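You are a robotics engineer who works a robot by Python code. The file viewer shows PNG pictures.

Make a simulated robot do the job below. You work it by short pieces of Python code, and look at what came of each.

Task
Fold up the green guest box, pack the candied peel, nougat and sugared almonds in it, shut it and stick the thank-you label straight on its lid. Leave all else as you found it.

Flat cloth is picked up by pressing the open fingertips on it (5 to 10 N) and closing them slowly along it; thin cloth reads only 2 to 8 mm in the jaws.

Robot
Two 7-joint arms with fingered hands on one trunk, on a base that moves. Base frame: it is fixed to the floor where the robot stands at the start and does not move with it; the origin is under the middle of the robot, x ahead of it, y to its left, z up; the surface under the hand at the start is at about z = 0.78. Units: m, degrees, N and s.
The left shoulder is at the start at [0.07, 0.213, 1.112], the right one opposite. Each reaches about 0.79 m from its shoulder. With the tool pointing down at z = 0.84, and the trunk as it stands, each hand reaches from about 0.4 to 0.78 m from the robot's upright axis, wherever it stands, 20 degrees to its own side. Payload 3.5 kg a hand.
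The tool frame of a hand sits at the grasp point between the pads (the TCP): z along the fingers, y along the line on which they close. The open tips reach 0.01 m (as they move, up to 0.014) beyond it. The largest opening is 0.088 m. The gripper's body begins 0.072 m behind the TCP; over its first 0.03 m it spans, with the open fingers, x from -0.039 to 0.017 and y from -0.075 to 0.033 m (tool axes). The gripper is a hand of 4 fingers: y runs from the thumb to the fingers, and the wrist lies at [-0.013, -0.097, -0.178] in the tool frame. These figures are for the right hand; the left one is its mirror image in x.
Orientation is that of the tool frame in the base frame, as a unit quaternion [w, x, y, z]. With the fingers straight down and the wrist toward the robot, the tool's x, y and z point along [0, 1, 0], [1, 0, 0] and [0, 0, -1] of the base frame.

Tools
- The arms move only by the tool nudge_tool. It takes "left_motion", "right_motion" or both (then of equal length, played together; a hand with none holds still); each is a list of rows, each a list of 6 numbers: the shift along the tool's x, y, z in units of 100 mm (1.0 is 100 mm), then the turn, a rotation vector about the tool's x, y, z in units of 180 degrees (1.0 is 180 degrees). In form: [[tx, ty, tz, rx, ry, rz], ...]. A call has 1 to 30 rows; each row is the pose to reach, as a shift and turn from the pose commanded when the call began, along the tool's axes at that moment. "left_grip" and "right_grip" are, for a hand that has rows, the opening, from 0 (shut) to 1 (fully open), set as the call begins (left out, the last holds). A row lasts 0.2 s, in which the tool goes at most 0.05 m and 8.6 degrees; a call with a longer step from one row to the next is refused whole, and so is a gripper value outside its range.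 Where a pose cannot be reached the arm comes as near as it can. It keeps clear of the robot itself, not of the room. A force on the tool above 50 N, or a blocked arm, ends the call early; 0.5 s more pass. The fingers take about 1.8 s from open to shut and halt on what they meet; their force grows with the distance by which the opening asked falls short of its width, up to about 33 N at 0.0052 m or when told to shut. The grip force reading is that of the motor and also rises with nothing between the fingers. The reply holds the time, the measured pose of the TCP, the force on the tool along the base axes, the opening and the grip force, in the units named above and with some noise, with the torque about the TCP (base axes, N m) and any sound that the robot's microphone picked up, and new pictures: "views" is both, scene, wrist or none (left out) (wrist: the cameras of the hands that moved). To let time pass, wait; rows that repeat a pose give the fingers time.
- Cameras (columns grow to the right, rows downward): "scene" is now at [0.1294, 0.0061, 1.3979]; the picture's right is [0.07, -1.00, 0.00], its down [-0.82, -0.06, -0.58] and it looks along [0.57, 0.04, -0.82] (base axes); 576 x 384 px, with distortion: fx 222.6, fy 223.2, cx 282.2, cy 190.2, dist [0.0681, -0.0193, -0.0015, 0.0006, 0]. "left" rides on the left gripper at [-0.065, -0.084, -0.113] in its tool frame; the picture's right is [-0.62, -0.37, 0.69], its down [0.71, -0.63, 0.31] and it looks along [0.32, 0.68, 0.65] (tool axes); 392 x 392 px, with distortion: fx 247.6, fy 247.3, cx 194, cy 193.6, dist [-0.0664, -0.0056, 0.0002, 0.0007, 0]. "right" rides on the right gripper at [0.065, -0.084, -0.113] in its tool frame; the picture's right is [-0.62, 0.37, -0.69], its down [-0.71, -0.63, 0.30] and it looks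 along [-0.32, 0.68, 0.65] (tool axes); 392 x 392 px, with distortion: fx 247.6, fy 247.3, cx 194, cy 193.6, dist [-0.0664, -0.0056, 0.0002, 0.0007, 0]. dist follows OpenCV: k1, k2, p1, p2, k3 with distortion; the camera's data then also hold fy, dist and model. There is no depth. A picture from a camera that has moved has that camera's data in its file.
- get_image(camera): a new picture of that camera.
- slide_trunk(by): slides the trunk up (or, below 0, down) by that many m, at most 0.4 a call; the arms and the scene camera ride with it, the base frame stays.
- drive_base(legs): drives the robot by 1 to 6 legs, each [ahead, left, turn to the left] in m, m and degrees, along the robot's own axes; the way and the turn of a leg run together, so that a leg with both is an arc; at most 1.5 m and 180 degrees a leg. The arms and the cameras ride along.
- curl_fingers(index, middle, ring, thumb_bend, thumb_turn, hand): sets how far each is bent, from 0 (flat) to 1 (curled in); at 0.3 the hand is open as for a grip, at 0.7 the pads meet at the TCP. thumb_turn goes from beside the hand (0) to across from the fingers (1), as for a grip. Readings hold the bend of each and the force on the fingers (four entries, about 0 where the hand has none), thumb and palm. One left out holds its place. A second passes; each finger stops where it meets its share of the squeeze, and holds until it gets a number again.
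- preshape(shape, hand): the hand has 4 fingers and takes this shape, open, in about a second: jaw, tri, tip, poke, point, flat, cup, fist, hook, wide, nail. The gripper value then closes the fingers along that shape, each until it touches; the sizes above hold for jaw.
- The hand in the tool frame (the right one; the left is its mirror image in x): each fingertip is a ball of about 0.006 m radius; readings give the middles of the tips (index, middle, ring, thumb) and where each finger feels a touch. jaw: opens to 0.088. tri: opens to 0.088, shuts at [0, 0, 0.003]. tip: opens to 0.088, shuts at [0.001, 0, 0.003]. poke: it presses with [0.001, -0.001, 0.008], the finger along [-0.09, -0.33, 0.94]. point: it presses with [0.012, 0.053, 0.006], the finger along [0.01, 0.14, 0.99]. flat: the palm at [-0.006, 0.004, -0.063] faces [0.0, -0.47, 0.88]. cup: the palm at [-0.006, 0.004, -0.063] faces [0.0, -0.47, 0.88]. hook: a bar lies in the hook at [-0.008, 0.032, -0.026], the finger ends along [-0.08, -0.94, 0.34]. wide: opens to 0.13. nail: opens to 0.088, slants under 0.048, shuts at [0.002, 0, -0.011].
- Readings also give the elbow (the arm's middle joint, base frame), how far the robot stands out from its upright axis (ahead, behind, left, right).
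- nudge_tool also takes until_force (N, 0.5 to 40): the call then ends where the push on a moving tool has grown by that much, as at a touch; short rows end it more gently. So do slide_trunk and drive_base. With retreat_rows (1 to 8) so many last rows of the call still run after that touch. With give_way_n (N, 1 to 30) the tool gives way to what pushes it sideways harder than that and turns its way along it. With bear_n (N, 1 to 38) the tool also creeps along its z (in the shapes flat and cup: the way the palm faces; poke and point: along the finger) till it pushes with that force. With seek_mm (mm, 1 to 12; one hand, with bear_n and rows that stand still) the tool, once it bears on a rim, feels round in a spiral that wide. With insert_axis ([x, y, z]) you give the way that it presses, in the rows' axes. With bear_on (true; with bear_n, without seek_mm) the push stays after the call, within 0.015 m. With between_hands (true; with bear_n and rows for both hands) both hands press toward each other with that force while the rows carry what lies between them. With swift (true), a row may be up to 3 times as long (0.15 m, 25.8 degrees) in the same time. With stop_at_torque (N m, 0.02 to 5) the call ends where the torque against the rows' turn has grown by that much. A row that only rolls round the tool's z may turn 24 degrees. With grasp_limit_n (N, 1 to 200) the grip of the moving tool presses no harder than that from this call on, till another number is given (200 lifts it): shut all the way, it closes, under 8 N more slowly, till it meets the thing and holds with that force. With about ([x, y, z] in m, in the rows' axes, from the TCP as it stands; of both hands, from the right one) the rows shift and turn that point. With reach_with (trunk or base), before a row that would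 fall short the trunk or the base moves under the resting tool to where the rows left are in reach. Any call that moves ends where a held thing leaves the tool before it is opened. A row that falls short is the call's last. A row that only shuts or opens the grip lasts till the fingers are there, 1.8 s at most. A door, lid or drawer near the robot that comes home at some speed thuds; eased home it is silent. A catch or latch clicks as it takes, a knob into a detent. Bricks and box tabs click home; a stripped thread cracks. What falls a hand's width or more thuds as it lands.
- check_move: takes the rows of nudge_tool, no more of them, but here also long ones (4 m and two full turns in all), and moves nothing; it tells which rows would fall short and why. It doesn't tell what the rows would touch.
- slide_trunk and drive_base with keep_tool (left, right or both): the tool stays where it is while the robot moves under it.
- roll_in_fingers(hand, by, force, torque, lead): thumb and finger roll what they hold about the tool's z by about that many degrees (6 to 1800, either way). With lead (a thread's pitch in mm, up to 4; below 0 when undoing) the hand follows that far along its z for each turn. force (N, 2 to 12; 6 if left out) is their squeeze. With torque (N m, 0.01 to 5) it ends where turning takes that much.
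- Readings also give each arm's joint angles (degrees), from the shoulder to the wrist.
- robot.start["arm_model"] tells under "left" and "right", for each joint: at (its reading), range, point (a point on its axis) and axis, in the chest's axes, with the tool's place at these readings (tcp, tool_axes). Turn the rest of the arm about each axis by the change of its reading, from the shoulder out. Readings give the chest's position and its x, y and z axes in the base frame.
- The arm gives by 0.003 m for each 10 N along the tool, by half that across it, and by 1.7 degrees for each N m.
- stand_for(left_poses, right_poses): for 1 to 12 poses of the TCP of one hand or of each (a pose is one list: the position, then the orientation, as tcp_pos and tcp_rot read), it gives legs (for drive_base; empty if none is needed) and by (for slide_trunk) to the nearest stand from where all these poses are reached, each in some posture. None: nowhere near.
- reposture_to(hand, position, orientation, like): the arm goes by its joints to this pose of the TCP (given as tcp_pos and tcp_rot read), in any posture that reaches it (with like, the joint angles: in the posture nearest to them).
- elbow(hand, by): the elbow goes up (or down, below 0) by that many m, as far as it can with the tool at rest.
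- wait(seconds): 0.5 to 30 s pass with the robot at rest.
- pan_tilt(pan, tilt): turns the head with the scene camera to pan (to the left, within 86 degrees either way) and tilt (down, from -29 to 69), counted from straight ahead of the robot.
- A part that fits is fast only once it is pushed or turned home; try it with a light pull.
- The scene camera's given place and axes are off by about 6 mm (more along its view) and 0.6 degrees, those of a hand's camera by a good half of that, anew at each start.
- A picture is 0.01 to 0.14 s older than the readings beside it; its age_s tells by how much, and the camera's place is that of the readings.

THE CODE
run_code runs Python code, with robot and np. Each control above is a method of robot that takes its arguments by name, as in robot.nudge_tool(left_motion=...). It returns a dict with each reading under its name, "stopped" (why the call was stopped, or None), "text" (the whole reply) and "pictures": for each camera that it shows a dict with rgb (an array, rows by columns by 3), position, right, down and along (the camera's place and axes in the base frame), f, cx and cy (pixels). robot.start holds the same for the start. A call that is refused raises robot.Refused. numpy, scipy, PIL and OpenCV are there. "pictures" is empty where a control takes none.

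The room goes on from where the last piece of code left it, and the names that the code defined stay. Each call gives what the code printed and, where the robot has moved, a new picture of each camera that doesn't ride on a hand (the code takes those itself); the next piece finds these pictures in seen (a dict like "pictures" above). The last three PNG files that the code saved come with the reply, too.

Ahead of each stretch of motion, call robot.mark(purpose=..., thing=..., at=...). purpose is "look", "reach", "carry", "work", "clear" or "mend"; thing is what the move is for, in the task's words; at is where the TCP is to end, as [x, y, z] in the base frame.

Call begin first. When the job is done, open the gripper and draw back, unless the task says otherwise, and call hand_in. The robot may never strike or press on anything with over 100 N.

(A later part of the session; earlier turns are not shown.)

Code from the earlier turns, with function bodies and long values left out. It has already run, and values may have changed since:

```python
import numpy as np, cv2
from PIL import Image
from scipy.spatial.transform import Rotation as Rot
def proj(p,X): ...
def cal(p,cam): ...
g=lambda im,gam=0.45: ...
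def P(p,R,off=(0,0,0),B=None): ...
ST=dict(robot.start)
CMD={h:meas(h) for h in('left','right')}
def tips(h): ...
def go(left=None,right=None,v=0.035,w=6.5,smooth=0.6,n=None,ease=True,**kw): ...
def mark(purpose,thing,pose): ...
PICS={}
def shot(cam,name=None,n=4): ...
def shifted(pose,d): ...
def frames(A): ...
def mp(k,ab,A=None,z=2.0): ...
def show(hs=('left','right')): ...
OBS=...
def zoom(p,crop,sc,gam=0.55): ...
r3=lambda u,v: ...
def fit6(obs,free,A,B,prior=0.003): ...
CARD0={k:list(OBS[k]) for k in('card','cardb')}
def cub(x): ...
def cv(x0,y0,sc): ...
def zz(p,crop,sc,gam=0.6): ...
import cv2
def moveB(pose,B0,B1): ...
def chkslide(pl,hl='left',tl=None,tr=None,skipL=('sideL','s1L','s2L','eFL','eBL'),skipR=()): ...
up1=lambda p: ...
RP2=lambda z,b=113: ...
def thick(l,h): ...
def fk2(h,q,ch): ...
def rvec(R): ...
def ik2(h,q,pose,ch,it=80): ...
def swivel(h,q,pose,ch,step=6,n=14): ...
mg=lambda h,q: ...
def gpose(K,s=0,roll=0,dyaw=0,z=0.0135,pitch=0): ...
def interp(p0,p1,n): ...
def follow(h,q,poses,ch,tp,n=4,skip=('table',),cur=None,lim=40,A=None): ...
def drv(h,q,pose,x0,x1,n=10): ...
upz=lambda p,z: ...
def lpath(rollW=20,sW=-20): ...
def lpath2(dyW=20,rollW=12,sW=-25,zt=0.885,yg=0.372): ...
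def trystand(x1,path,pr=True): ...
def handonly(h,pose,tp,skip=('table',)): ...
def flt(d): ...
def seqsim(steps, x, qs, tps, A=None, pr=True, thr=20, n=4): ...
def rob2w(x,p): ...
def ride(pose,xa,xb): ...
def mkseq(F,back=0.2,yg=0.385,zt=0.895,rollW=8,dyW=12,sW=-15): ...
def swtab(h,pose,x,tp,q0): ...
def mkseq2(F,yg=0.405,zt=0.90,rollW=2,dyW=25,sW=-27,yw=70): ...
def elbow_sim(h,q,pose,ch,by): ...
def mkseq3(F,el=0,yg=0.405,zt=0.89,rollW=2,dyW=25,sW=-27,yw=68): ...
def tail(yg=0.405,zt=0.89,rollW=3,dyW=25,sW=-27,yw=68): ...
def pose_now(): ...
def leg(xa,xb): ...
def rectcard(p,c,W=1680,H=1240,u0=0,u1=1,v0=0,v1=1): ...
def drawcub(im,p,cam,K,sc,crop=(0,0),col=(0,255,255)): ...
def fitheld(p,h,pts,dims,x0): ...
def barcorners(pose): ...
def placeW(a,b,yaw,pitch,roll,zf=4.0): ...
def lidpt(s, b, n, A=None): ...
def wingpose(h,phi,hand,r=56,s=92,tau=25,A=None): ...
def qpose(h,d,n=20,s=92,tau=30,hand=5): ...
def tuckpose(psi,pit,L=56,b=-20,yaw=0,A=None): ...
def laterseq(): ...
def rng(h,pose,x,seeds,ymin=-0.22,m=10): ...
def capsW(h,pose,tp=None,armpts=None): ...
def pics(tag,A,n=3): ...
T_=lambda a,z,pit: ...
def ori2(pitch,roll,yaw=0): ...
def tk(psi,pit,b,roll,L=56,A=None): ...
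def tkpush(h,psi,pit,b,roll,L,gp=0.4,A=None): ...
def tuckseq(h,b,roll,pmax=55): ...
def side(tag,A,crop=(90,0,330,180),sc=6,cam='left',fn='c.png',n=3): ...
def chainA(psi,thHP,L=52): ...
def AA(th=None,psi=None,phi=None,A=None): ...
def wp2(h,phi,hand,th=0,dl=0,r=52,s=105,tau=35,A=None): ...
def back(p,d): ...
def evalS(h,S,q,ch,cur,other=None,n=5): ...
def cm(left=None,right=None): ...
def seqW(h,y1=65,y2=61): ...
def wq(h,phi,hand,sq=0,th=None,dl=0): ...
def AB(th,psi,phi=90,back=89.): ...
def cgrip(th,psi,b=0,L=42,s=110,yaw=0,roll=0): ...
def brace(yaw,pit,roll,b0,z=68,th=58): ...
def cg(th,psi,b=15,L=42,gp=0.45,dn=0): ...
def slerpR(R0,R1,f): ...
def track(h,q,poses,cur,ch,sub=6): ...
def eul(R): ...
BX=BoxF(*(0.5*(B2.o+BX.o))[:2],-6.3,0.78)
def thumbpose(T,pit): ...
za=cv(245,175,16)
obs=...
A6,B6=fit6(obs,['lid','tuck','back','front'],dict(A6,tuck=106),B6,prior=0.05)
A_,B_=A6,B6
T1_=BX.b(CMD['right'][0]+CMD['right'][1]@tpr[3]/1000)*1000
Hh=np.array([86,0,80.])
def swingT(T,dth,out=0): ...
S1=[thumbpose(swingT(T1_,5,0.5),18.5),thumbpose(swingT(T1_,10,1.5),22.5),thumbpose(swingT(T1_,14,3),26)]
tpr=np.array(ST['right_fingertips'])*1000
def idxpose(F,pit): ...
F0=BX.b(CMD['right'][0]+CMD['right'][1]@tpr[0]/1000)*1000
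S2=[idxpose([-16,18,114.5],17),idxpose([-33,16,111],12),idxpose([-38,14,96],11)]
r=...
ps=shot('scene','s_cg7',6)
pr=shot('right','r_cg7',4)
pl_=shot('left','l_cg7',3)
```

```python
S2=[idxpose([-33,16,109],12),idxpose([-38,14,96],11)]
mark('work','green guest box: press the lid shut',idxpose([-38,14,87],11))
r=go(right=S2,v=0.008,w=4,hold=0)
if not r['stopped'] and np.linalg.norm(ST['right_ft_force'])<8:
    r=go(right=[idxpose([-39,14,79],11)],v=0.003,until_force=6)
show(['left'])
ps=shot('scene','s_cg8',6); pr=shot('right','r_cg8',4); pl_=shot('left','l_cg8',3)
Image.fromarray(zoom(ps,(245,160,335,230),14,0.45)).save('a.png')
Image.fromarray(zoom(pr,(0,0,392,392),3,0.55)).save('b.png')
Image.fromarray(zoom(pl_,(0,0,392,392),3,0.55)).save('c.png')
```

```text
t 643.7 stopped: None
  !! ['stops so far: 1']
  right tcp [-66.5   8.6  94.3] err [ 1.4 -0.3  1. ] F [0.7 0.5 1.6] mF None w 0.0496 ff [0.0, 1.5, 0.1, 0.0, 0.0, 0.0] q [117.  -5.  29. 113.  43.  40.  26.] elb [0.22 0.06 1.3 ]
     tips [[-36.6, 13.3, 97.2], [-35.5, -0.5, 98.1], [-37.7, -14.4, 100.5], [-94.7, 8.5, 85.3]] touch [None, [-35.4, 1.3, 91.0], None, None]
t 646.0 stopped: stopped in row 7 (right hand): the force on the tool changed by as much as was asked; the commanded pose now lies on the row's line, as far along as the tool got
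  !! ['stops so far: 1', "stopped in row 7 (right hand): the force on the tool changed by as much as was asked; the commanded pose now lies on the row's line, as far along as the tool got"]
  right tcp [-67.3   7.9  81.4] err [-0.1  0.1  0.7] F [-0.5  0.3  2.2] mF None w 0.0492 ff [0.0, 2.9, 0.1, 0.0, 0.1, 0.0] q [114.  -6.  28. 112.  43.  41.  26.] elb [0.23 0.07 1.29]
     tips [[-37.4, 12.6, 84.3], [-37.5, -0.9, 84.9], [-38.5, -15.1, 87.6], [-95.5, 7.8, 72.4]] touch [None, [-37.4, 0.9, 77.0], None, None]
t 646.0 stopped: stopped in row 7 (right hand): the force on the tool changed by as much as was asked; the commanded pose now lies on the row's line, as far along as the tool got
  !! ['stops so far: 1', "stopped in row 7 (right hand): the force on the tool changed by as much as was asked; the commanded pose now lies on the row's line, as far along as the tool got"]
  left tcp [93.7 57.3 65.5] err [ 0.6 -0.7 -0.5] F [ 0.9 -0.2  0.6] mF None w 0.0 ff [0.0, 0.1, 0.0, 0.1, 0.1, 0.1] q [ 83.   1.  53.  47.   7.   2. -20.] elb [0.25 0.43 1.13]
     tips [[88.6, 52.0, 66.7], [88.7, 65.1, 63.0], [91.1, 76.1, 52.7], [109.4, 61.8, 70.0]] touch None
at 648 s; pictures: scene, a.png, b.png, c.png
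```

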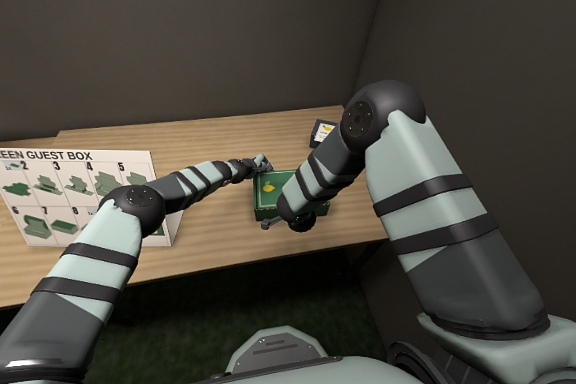

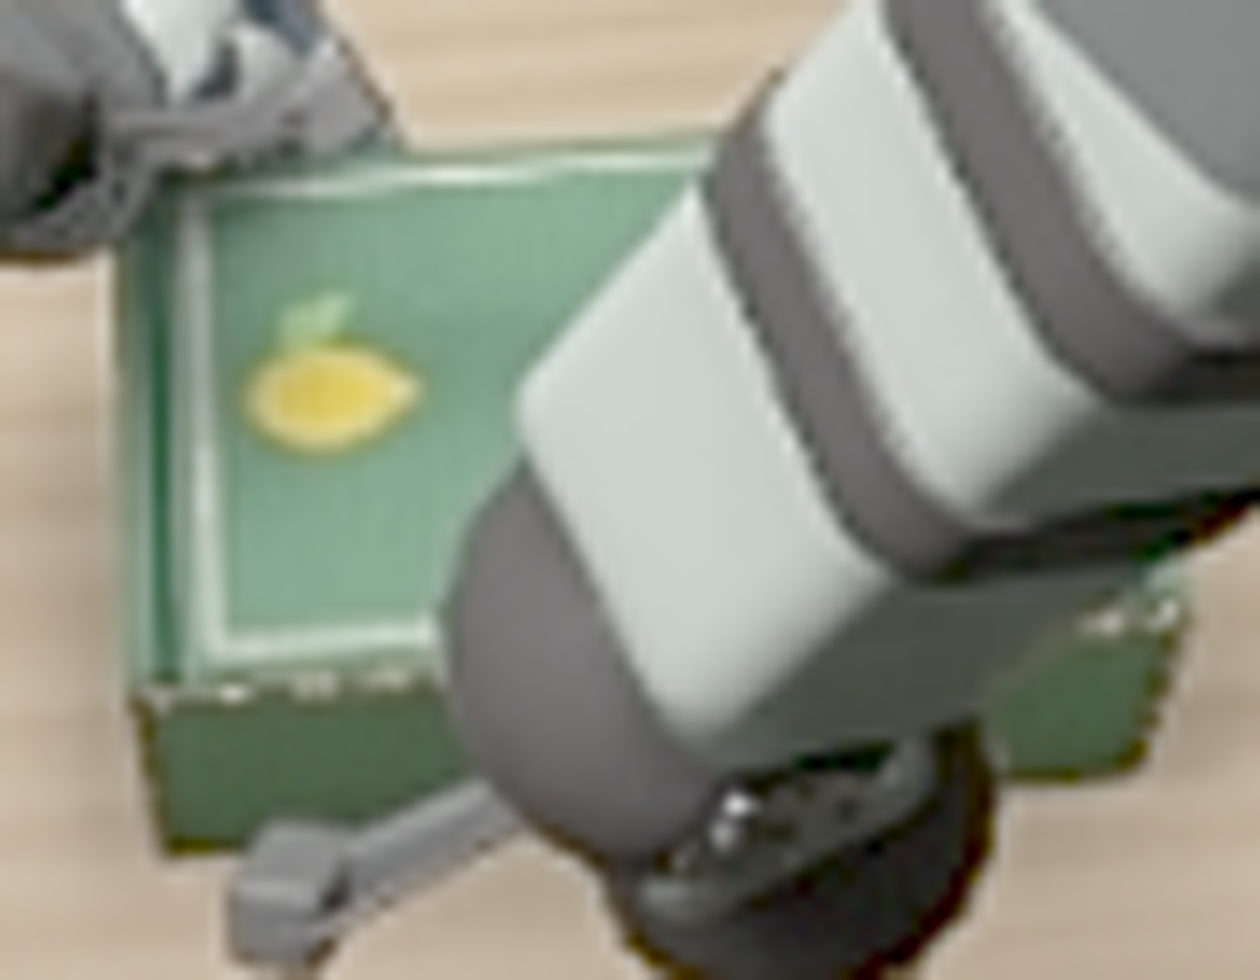

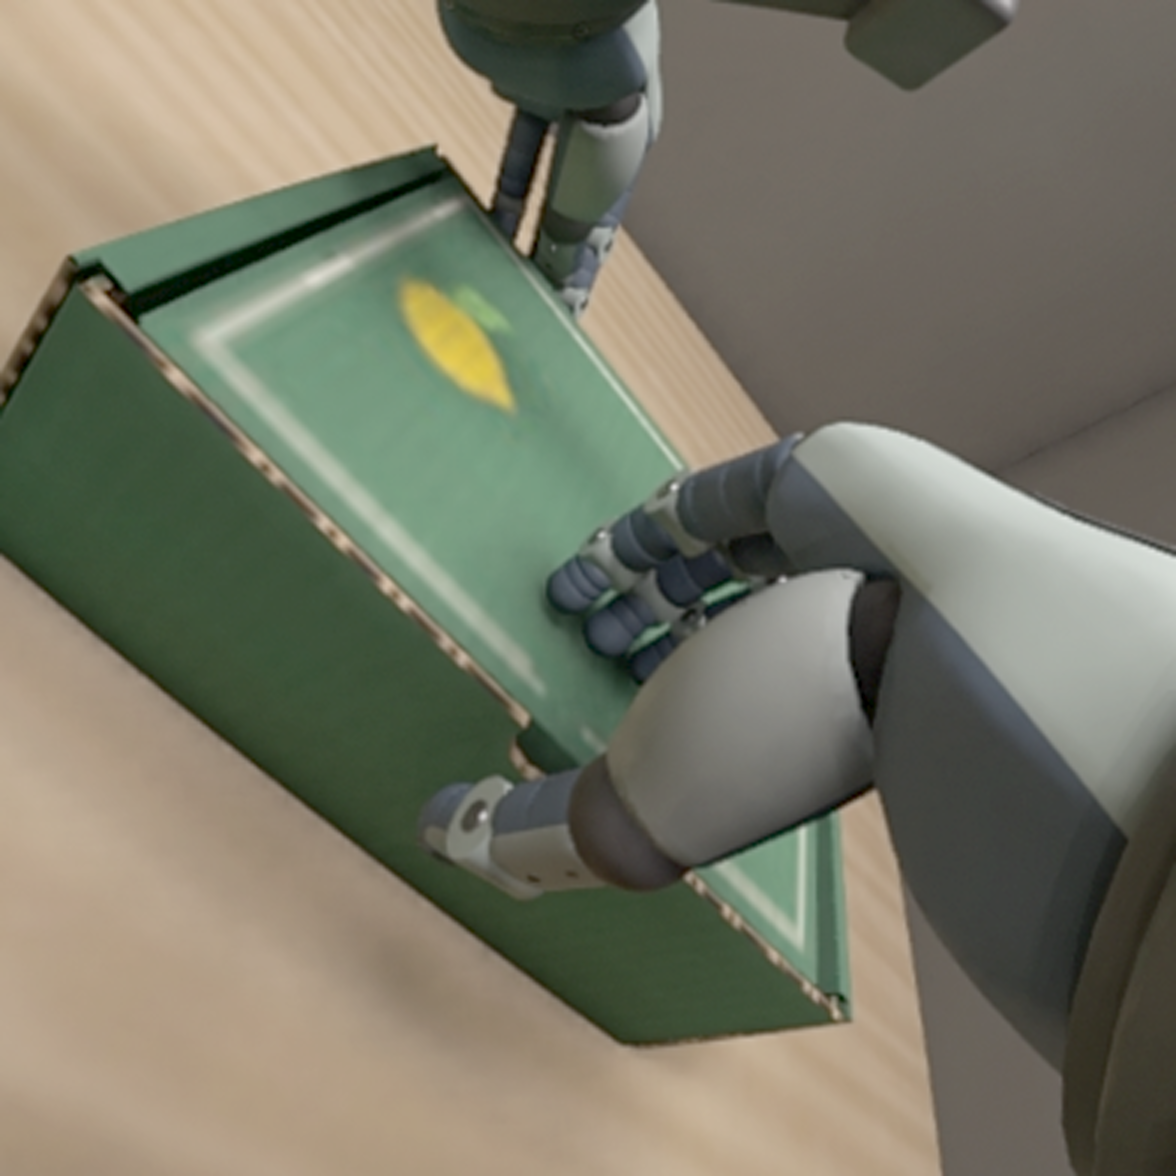

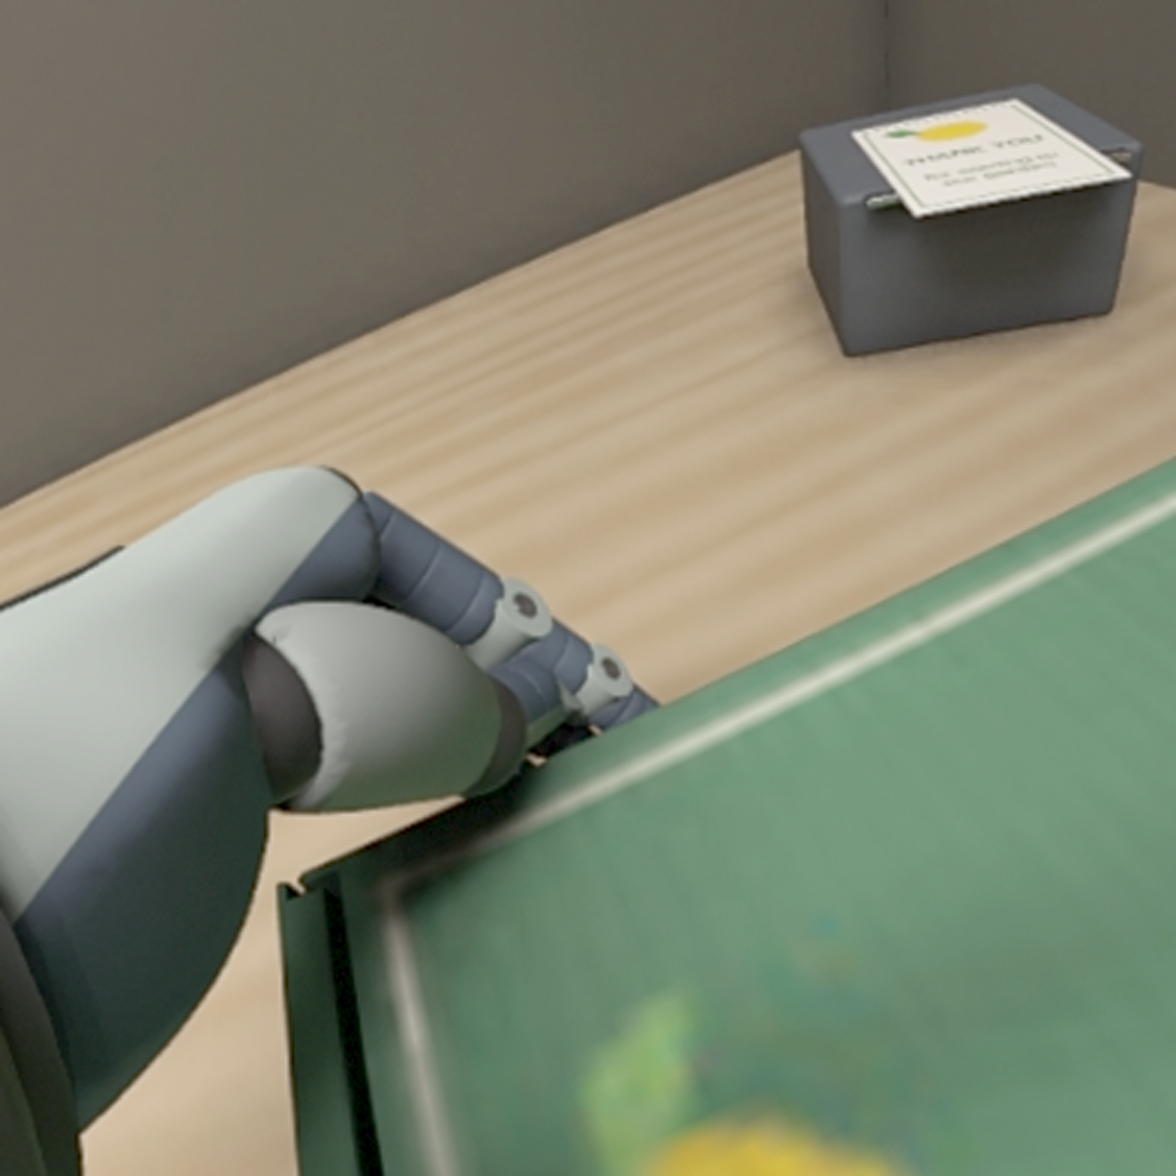

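```python
up_r=shifted(CMD['right'],[-6,-8,38]); up_l=shifted(CMD['left'],[14,22,42])
mark('clear','green guest box',up_r)
r=go(left=[shifted(CMD['left'],[10,4,10]),up_l],right=[shifted(CMD['right'],[0,0,10]),up_r],v=0.012)
ps=shot('scene','s_cl0',6); pr=shot('right','r_cl0',4); pl_=shot('left','l_cl0',4)
Image.fromarray(zoom(ps,(245,160,335,230),14,0.45)).save('a.png')
Image.fromarray(zoom(pr,(0,0,392,392),3,0.55)).save('b.png')
Image.fromarray(zoom(pl_,(0,0,392,392),3,0.55)).save('c.png')
```

```text
t 650.0 stopped: None
  !! ['stops so far: 1']
  left tcp [108.2  79.5 108.2] err [ 1.1 -0.5  0.2] F [0.5 0.1 0. ] mF None w 0.0 ff [0.0, 0.0, 0.0, 0.1, 0.1, 0.0] q [ 88.   5.  53.  50.  10.  -1. -18.] elb [0.26 0.45 1.16]
     tips [[97.2, 76.3, 111.2], [103.0, 87.3, 104.7], [109.9, 98.3, 95.5], [123.7, 83.0, 115.0]] touch None
  right tcp [-73.7   1.  118.2] err [-0.5  1.2 -0.5] F [-0.3 -0.5  0.1] mF None w 0.0493 ff [0.1, 0.1, 0.1, 0.0, 0.1, 0.1] q [122.  -3.  30. 118.  43.  38.  27.] elb [0.21 0.06 1.32]
     tips [[-43.8, 5.8, 121.0], [-42.5, -7.6, 120.6], [-44.9, -21.9, 124.2], [-101.9, 0.9, 109.3]] touch None
at 652 s; pictures: scene, a.png, b.png, c.png
```

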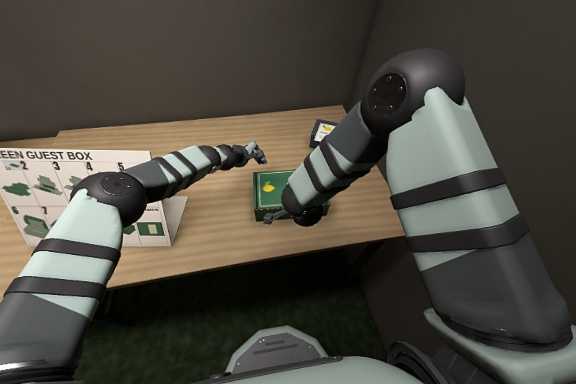

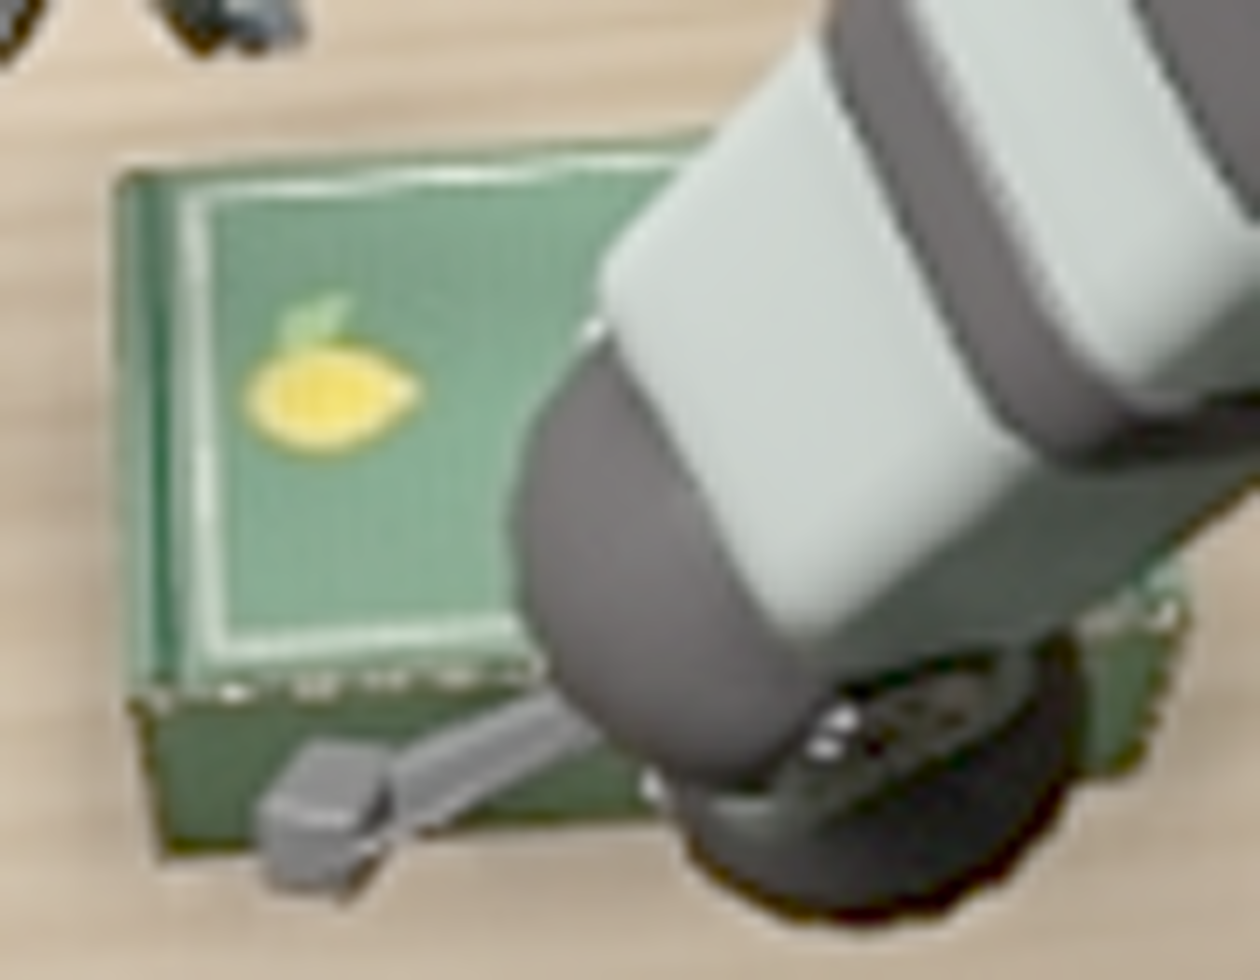

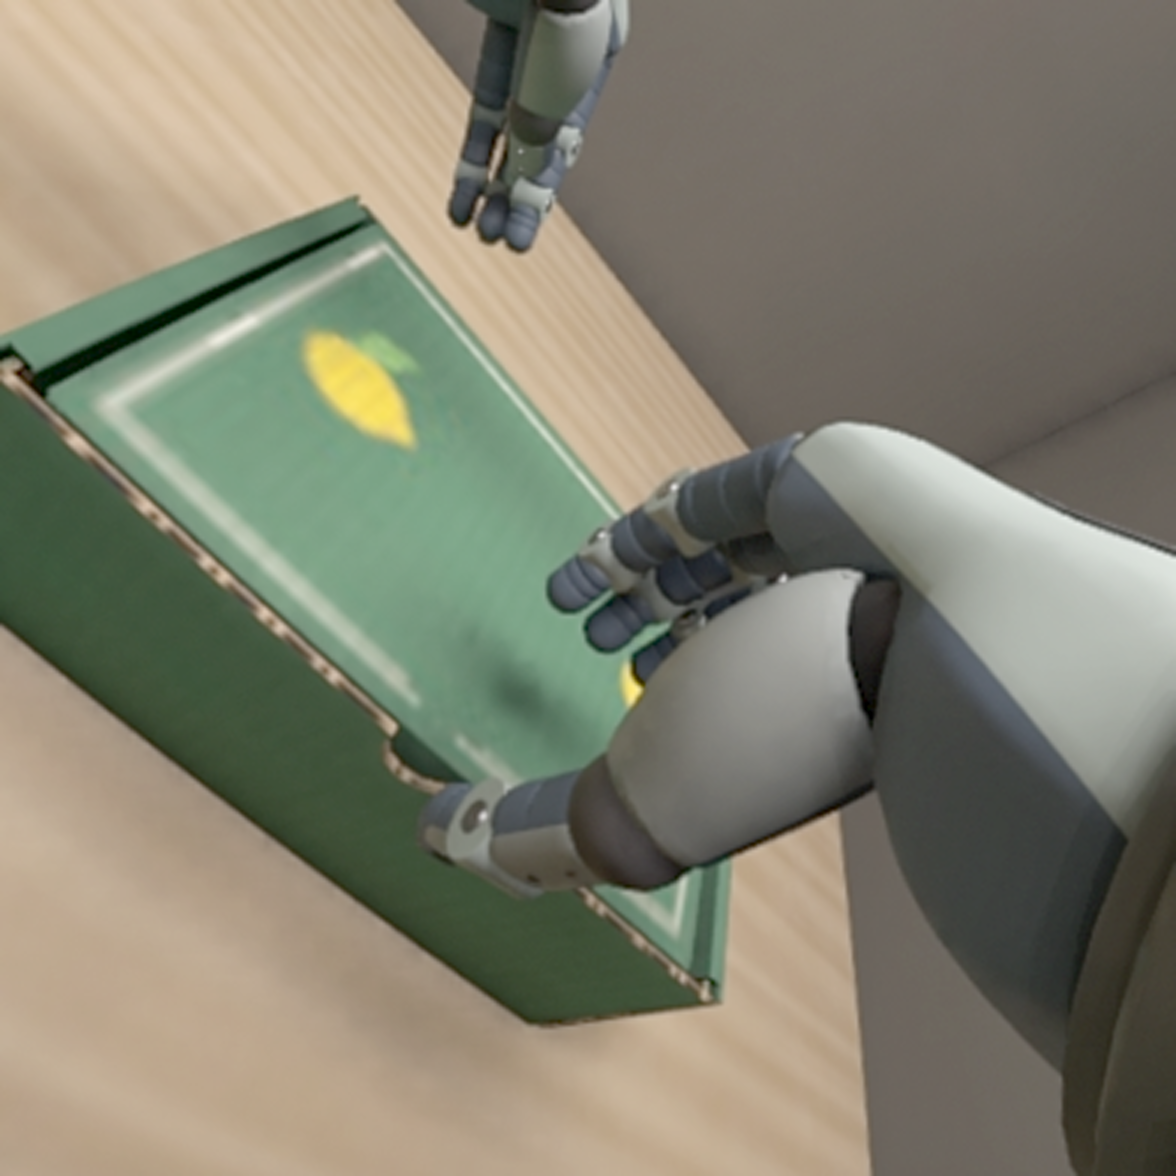

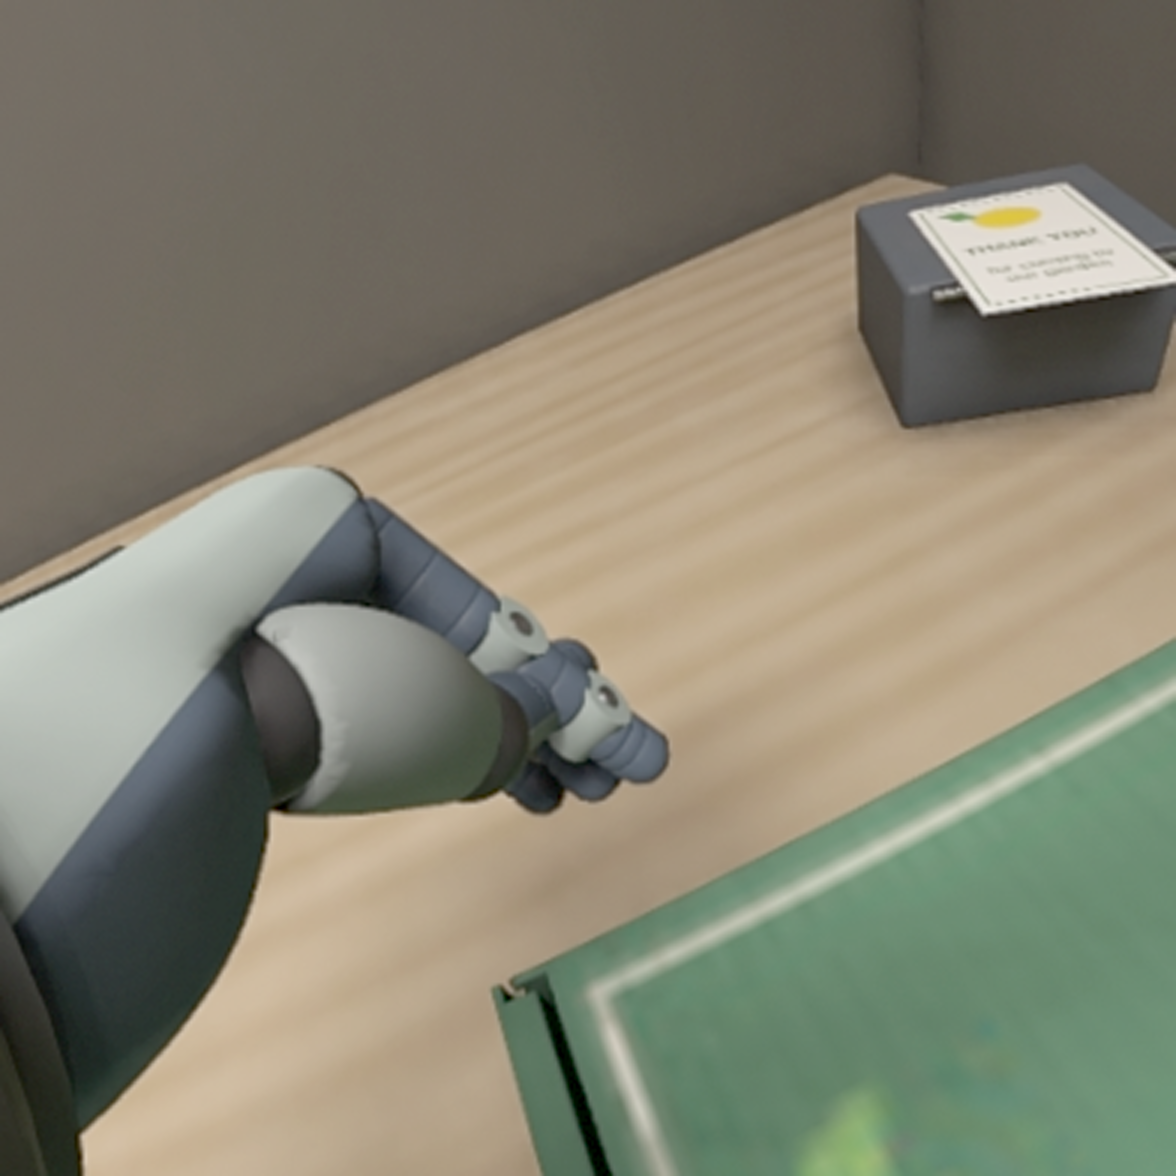

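```python
print(list(PICS.keys()))
```

```text
['S0', 'S1', 'S2', 'L0', 'R0', 'R1', 'S3', 'L1', 'R2', 'L2', 'S4', 'R3', 'R4', 'R5', 'R6', 'R7', 'R8', 'R9', 'R10', 'R11', 'S5', 'R12', 'S6', 'R13', 'S7', 'R14', 'S8', 'R15', 'R16', 'S9', 'R17', 'R18', 'S10', 'R19', 'L3', 'S11', 'R20', 'R21', 'R22', 'R23', 'R24', 'S12', 'R25', 'R26', 'R27', 'R28', 'R29', 'S13', 'R30', 'R31', 'R32', 'S14', 'R33', 'S15', 'R34', 'S16', 'R35', 'S17', 's40', 'l40', 'r40', 's41', 's42', 'l42', 'r42', 's43', 'l43', 'r43', 's44', 'l44', 'r44', 'l45', 's45', 'l46', 's46', 'r46', 'l47', 's47', 'r47', 's48', 'l48', 's49', 'l49', 's50', 'l50', 'r50', 's51', 'l51', 'r51', 's52', 'l52', 'r52', 'l53', 's53', 'l54', 's54', 'l55', 's55', 'l56', 's56', 'r56', 'l57', 's57', 'r57', 'l58', 's58', 'r58', 'l59', 'r59', 's59', 's60', 'r60', 's61', 's62', 'r62', 's63', 'r63', 'r64', 'l64', 's65', 'r65', 'l65', 's66', 'r66', 'l66', 's67', 'r67', 'l67', 'l68', 'r68', 'l69', 'r69', 's69', 'r70', 's71', 's72', 'r72', 'l72', 's73', 'r73', 's74', 'r74', 's75', 'r75', 'c2s0', 'c2l0', 'c2r0', 'c2s1', 'c2r1', 'c2s2', 'c2r2', 'c2s3', 'c2r3', 'c2s4', 'c2l4', 'c2s5', 'c2l5', 'c2s6', 'c2l6', 'c2r6', 'c2s7', 'c2r7', 'c2l7', 'c2s8', 'c2r8', 'c2l8', 'c2s9', 'c2s10', 'c2s11', 'c2r11', 'c2s12', 'c2r12', 'c2s13', 'c2s14', 'c2l14', 'c2s15', 'c2l15', 'c2s16', 'c2l16', 'c2s17', 'c2l17', 'c2s18', 'c2l18', 'c2s19', 'c2l19', 'c2s20', 'c2l20', 'c2r20', 'c2r21', 'c2l21', 'c2r22', 'c2l22', 'c2r23', 'c2l23', 'c2s23', 'c2r24', 'c2l24', 'c2r25', 'c2l25', 'c2r26', 'c2l26', 'c2r27', 'c2l27', 'l_s0', 'r_s0', 's_s0', 'r_s1', 'l_s1', 'r_s2', 'l_s2', 's_s2', 's_t0', 'r_t0', 's_t1', 'r_t1', 'l_t1', 's_t2', 'r_t2', 's_t3', 'r_t3', 's_t4', 'r_t4', 'l_t4', 's_t5', 'r_t5', 's_t6', 'r_t6', 'l_t6', 's_t7', 'r_t7', 'l_t7', 's_t8', 'r_t8', 'l_t8', 's_t9', 'r_t9',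 'l_t9', 's_t10', 'r_t10', 'l_t10', 's_t11', 'r_t11', 'l_t11', 's_t12', 'r_t12', 'l_t12', 's_t13', 'r_t13', 'l_t13', 's_t14', 'r_t14', 'l_t14', 's_t15', 'r_t15', 'l_t15', 's_t16', 'r_t16', 'l_t16', 's_t17', 'r_t17', 'l_t17', 's_t18', 'r_t18', 'l_t18', 's_t19', 'r_t19', 'l_t19', 's_t20', 'r_t20', 'l_t20', 'r_t21', 'l_t21', 's_t22', 'r_t22', 'l_t22', 's_t23', 'r_t23', 'l_t23', 's_ctx', 'r_ctx', 'l_ctx', 'r_ctx8', 'l_ctx8', 's_lp', 'r_lp', 'l_lp', 's_sl', 'r_sl', 'l_sl', 's_pr', 'r_pr', 'l_pr', 'r_pr8', 'l_pr8', 's_card', 's_free', 'r_free', 'l_free', 's_F0', 's_F1', 'r_O1', 'r_O2', 'r_O3', 'r_O4', 'r_O5', 'r_W1', 's_W1', 's_W2', 'r_W3', 'r_W4', 's_W5', 'r_W5', 'r_W6', 'r_W7', 's_W7', 'r_P1', 'r_P2', 'r_P3', 'r_P4', 's_P4', 's_P5', 'r_P5', 's_T0', 'r_T0', 'l_T0', 'l_T1', 'l_T2', 's_T2', 's_res0', 'r_res0', 'l_res0', 's_tk3', 'r_tk3', 'l_tk3', 's_tk4', 'r_tk4', 'l_tk4', 's_tk5', 'r_tk5', 'l_tk5', 's_wg0', 'r_wg0', 'l_wg0', 's_wg1', 'r_wg1', 'l_wg1', 's_wg2', 'r_wg2', 'l_wg2', 's_wg3', 'r_wg3', 'l_wg3', 's_wg4', 'r_wg4', 'l_wg4', 'l_wg4b', 'r_wg4b', 's_wg5', 'r_wg5', 'l_wg5', 'r_wg5b', 'l_wg5b', 's_wg6', 'r_wg6', 'l_wg6', 's_cg0', 'r_cg0', 'l_cg0', 's_cg1', 'r_cg1', 'l_cg1', 's_cg2', 'r_cg2', 'l_cg2', 's_cg3', 'r_cg3', 'l_cg3', 's_cg4', 'r_cg4', 'l_cg4', 's_cg4b', 'r_cg4b', 's_cg5', 'r_cg5', 'l_cg5', 's_cg6', 'r_cg6', 'l_cg6', 's_cg7', 'r_cg7', 'l_cg7', 's_cg8', 'r_cg8', 'l_cg8', 's_cl0', 'r_cl0', 'l_cl0']
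at 652 s; pictures: none, as the robot has not moved
```

```python
print(np.round(OBS['card'],3)); print(np.round(CARD0,3) if not isinstance(CARD0,dict) else {k:np.round(v,3) for k,v in CARD0.items()})
def rect(p,cam,C,u0,u1,v0,v1,W=1200):
    c=cal(p,cam); o,eu,ev=C
    H=int(W*(v1-v0)*np.linalg.norm(ev)/((u1-u0)*np.linalg.norm(eu)))
    uu,vv=np.meshgrid(np.linspace(u0,u1,W),np.linspace(v1,v0,H)); X=o+uu.reshape(-1,1)*eu+vv.reshape(-1,1)*ev
    uv=proj(c,X).reshape(H,W,2).astype(np.float32)
    return cv2.remap(g(p['rgb'],0.8),uv[...,0],uv[...,1],cv2.INTER_CUBIC)
BRc=np.array([0.357,0.514,0.783]); TRc=np.array([0.504,0.487,1.046]); TLc=np.array([0.578,0.898,1.049])
Cn=(BRc+(TLc-TRc),TRc-TLc,TRc-BRc)
keys=list(PICS.keys()); sc=[]
for k in keys:
    cam={'l':'left','r':'right','s':'scene'}.get(k[2] if k.startswith('c2') else k[0].lower()); p=PICS[k]
    try: c=cal(p,cam)
    except Exception as e: continue
    X=np.array([Cn[0]+u*Cn[1]+v*Cn[2] for u,v in((.45,.05),(1,.05),(1,.45),(.45,.45))]); uv=proj(c,X); h,w=p['rgb'].shape[:2]
    if (uv>0).all() and (uv[:,0]<w).all() and (uv[:,1]<h).all(): sc.append((round(cv2.contourArea(uv.astype(np.float32))),k,cam))
print(sorted(sc)[::-1][:25])
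```

```text
[[0.357 0.514 0.781]
 [0.504 0.487 1.046]
 [0.578 0.898 1.049]
 [0.432 0.929 0.781]]
{'card': array([[0.359, 0.472, 0.781],
       [0.5  , 0.438, 1.05 ],
       [0.6  , 0.86 , 1.05 ],
       [0.459, 0.894, 0.781]]), 'cardb': array([[0.542, 0.437, 0.781],
       [0.5  , 0.438, 1.05 ],
       [0.6  , 0.86 , 1.05 ],
       [0.642, 0.859, 0.781]])}
[(22040, 'l_free', 'left'), (4912, 'L1', 'left'), (3328, 's_F0', 'scene'), (3242, 's_W2', 'scene'), (3242, 's_W1', 'scene'), (3235, 's_F1', 'scene'), (2820, 's_wg1', 'scene'), (2818, 's_wg0', 'scene'), (2810, 's_cl0', 'scene'), (2810, 's_cg7', 'scene'), (2809, 's_cg6', 'scene'), (2808, 's_wg5', 'scene'), (2808, 's_cg8', 'scene'), (2804, 's_wg2', 'scene'), (2804, 's_cg4b', 'scene'), (2804, 's_cg4', 'scene'), (2803, 's_cg5', 'scene'), (2802, 's_cg2', 'scene'), (2802, 's_cg0', 'scene'), (2799, 's_cg3', 'scene'), (2798, 's_W5', 'scene'), (2796, 's_wg3', 'scene'), (2795, 's_cg1', 'scene'), (2795, 's_W7', 'scene'), (2794, 's_tk5', 'scene')]
at 652 s; pictures: none, as the robot has not moved
```

```python
Image.fromarray(rect(PICS['l_free'],'left',Cn,0.0,1.03,-0.02,0.55,1500)).save('a.png')
Image.fromarray(rect(PICS['l_res0'],'left',Cn,0.6,1.03,-0.02,0.55,900)).save('b.png')
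Image.fromarray(zoom(PICS['l_free'],(0,0,392,392),3,0.8)).save('c.png')
```

```text
at 652 s; pictures: a.png, b.png, c.png
```

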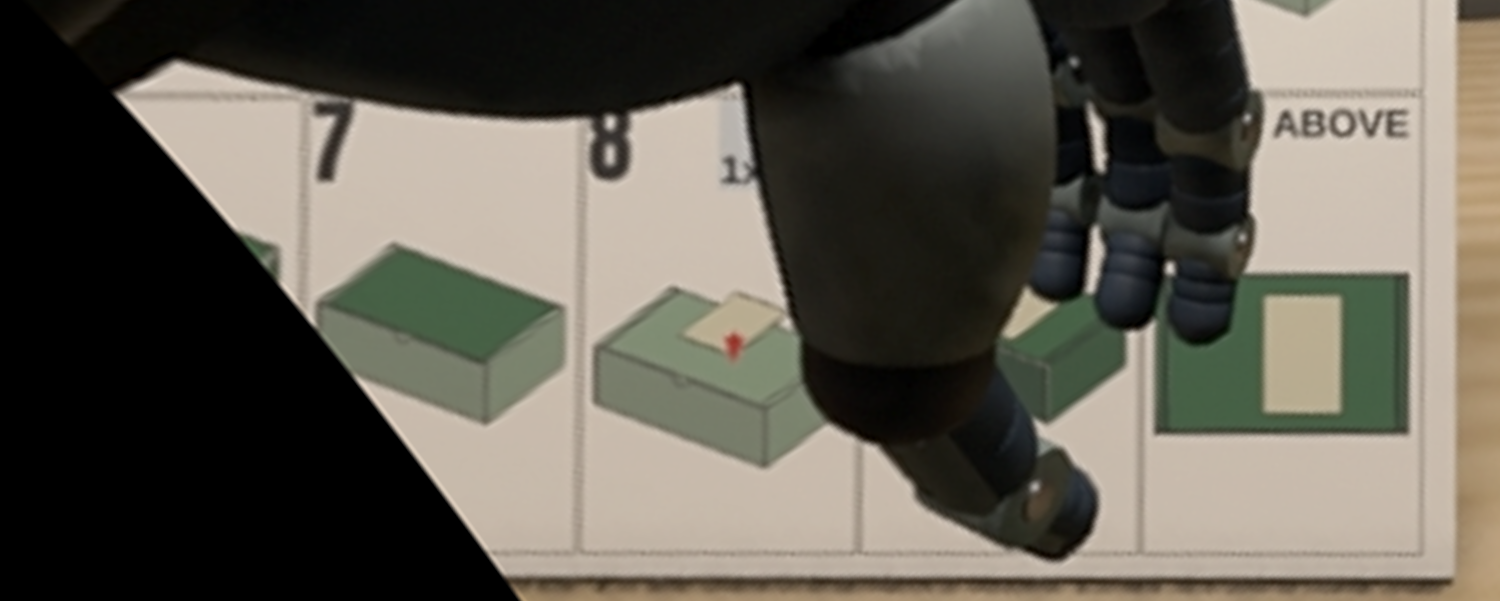

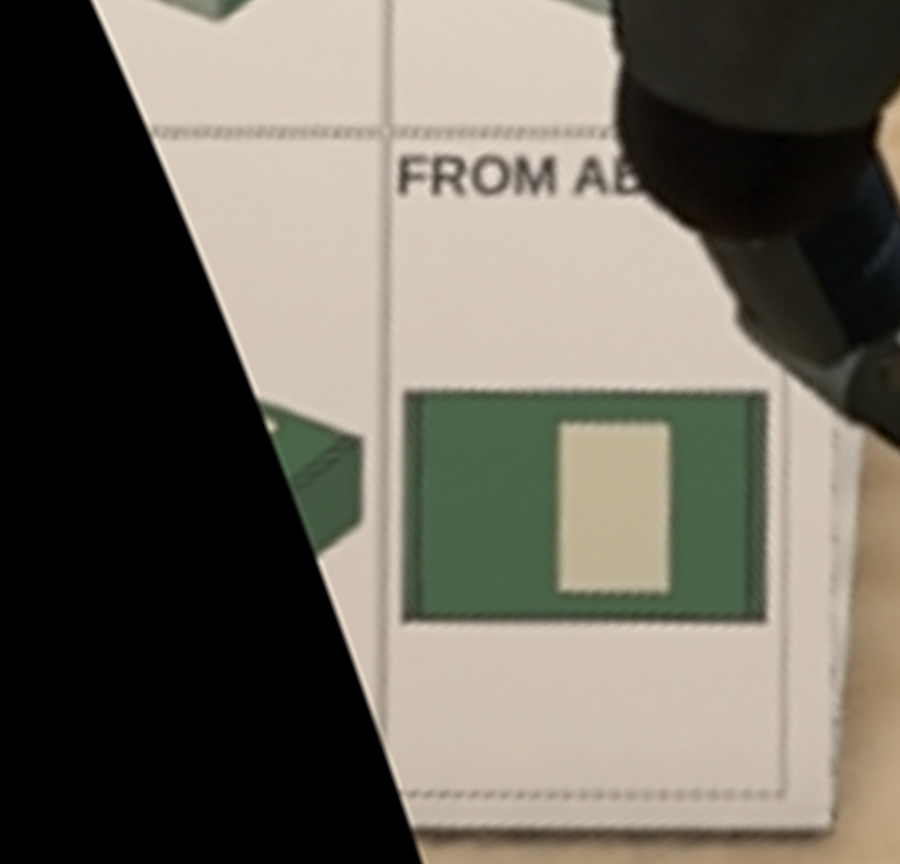

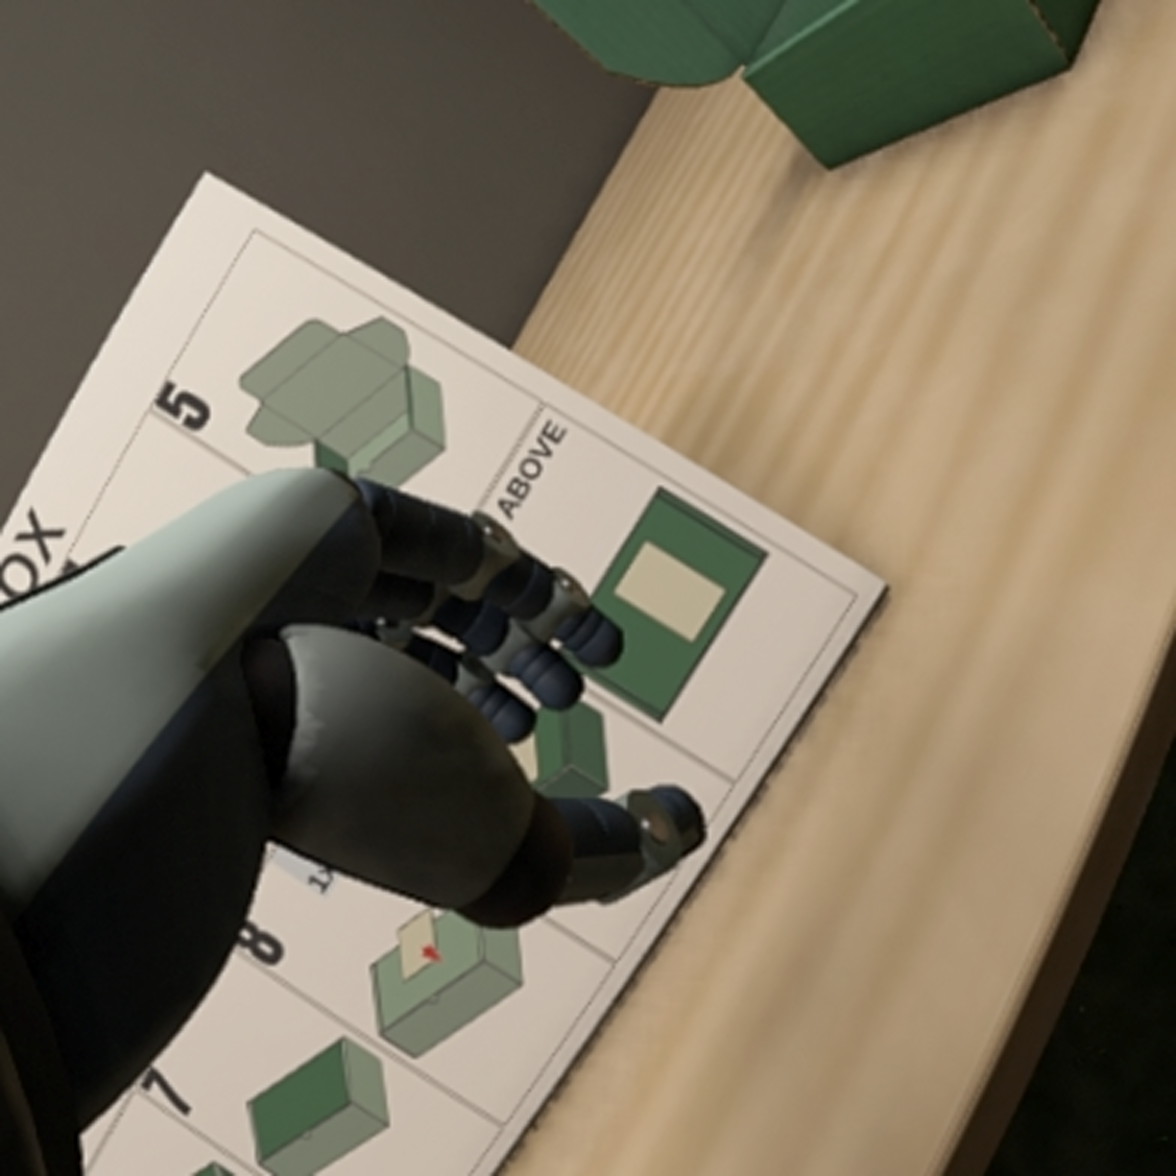

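```python
Image.fromarray(zoom(PICS['r_wg6'],(50,130,150,210),12,0.6)).save('a.png')
Image.fromarray(zoom(PICS['l_cg8'],(260,20,392,125),10,0.6)).save('b.png')
Image.fromarray(zoom(PICS['s_wg5'],(303,113,350,157),24,0.6)).save('c.png')
```

```text
at 652 s; pictures: a.png, b.png, c.png
```

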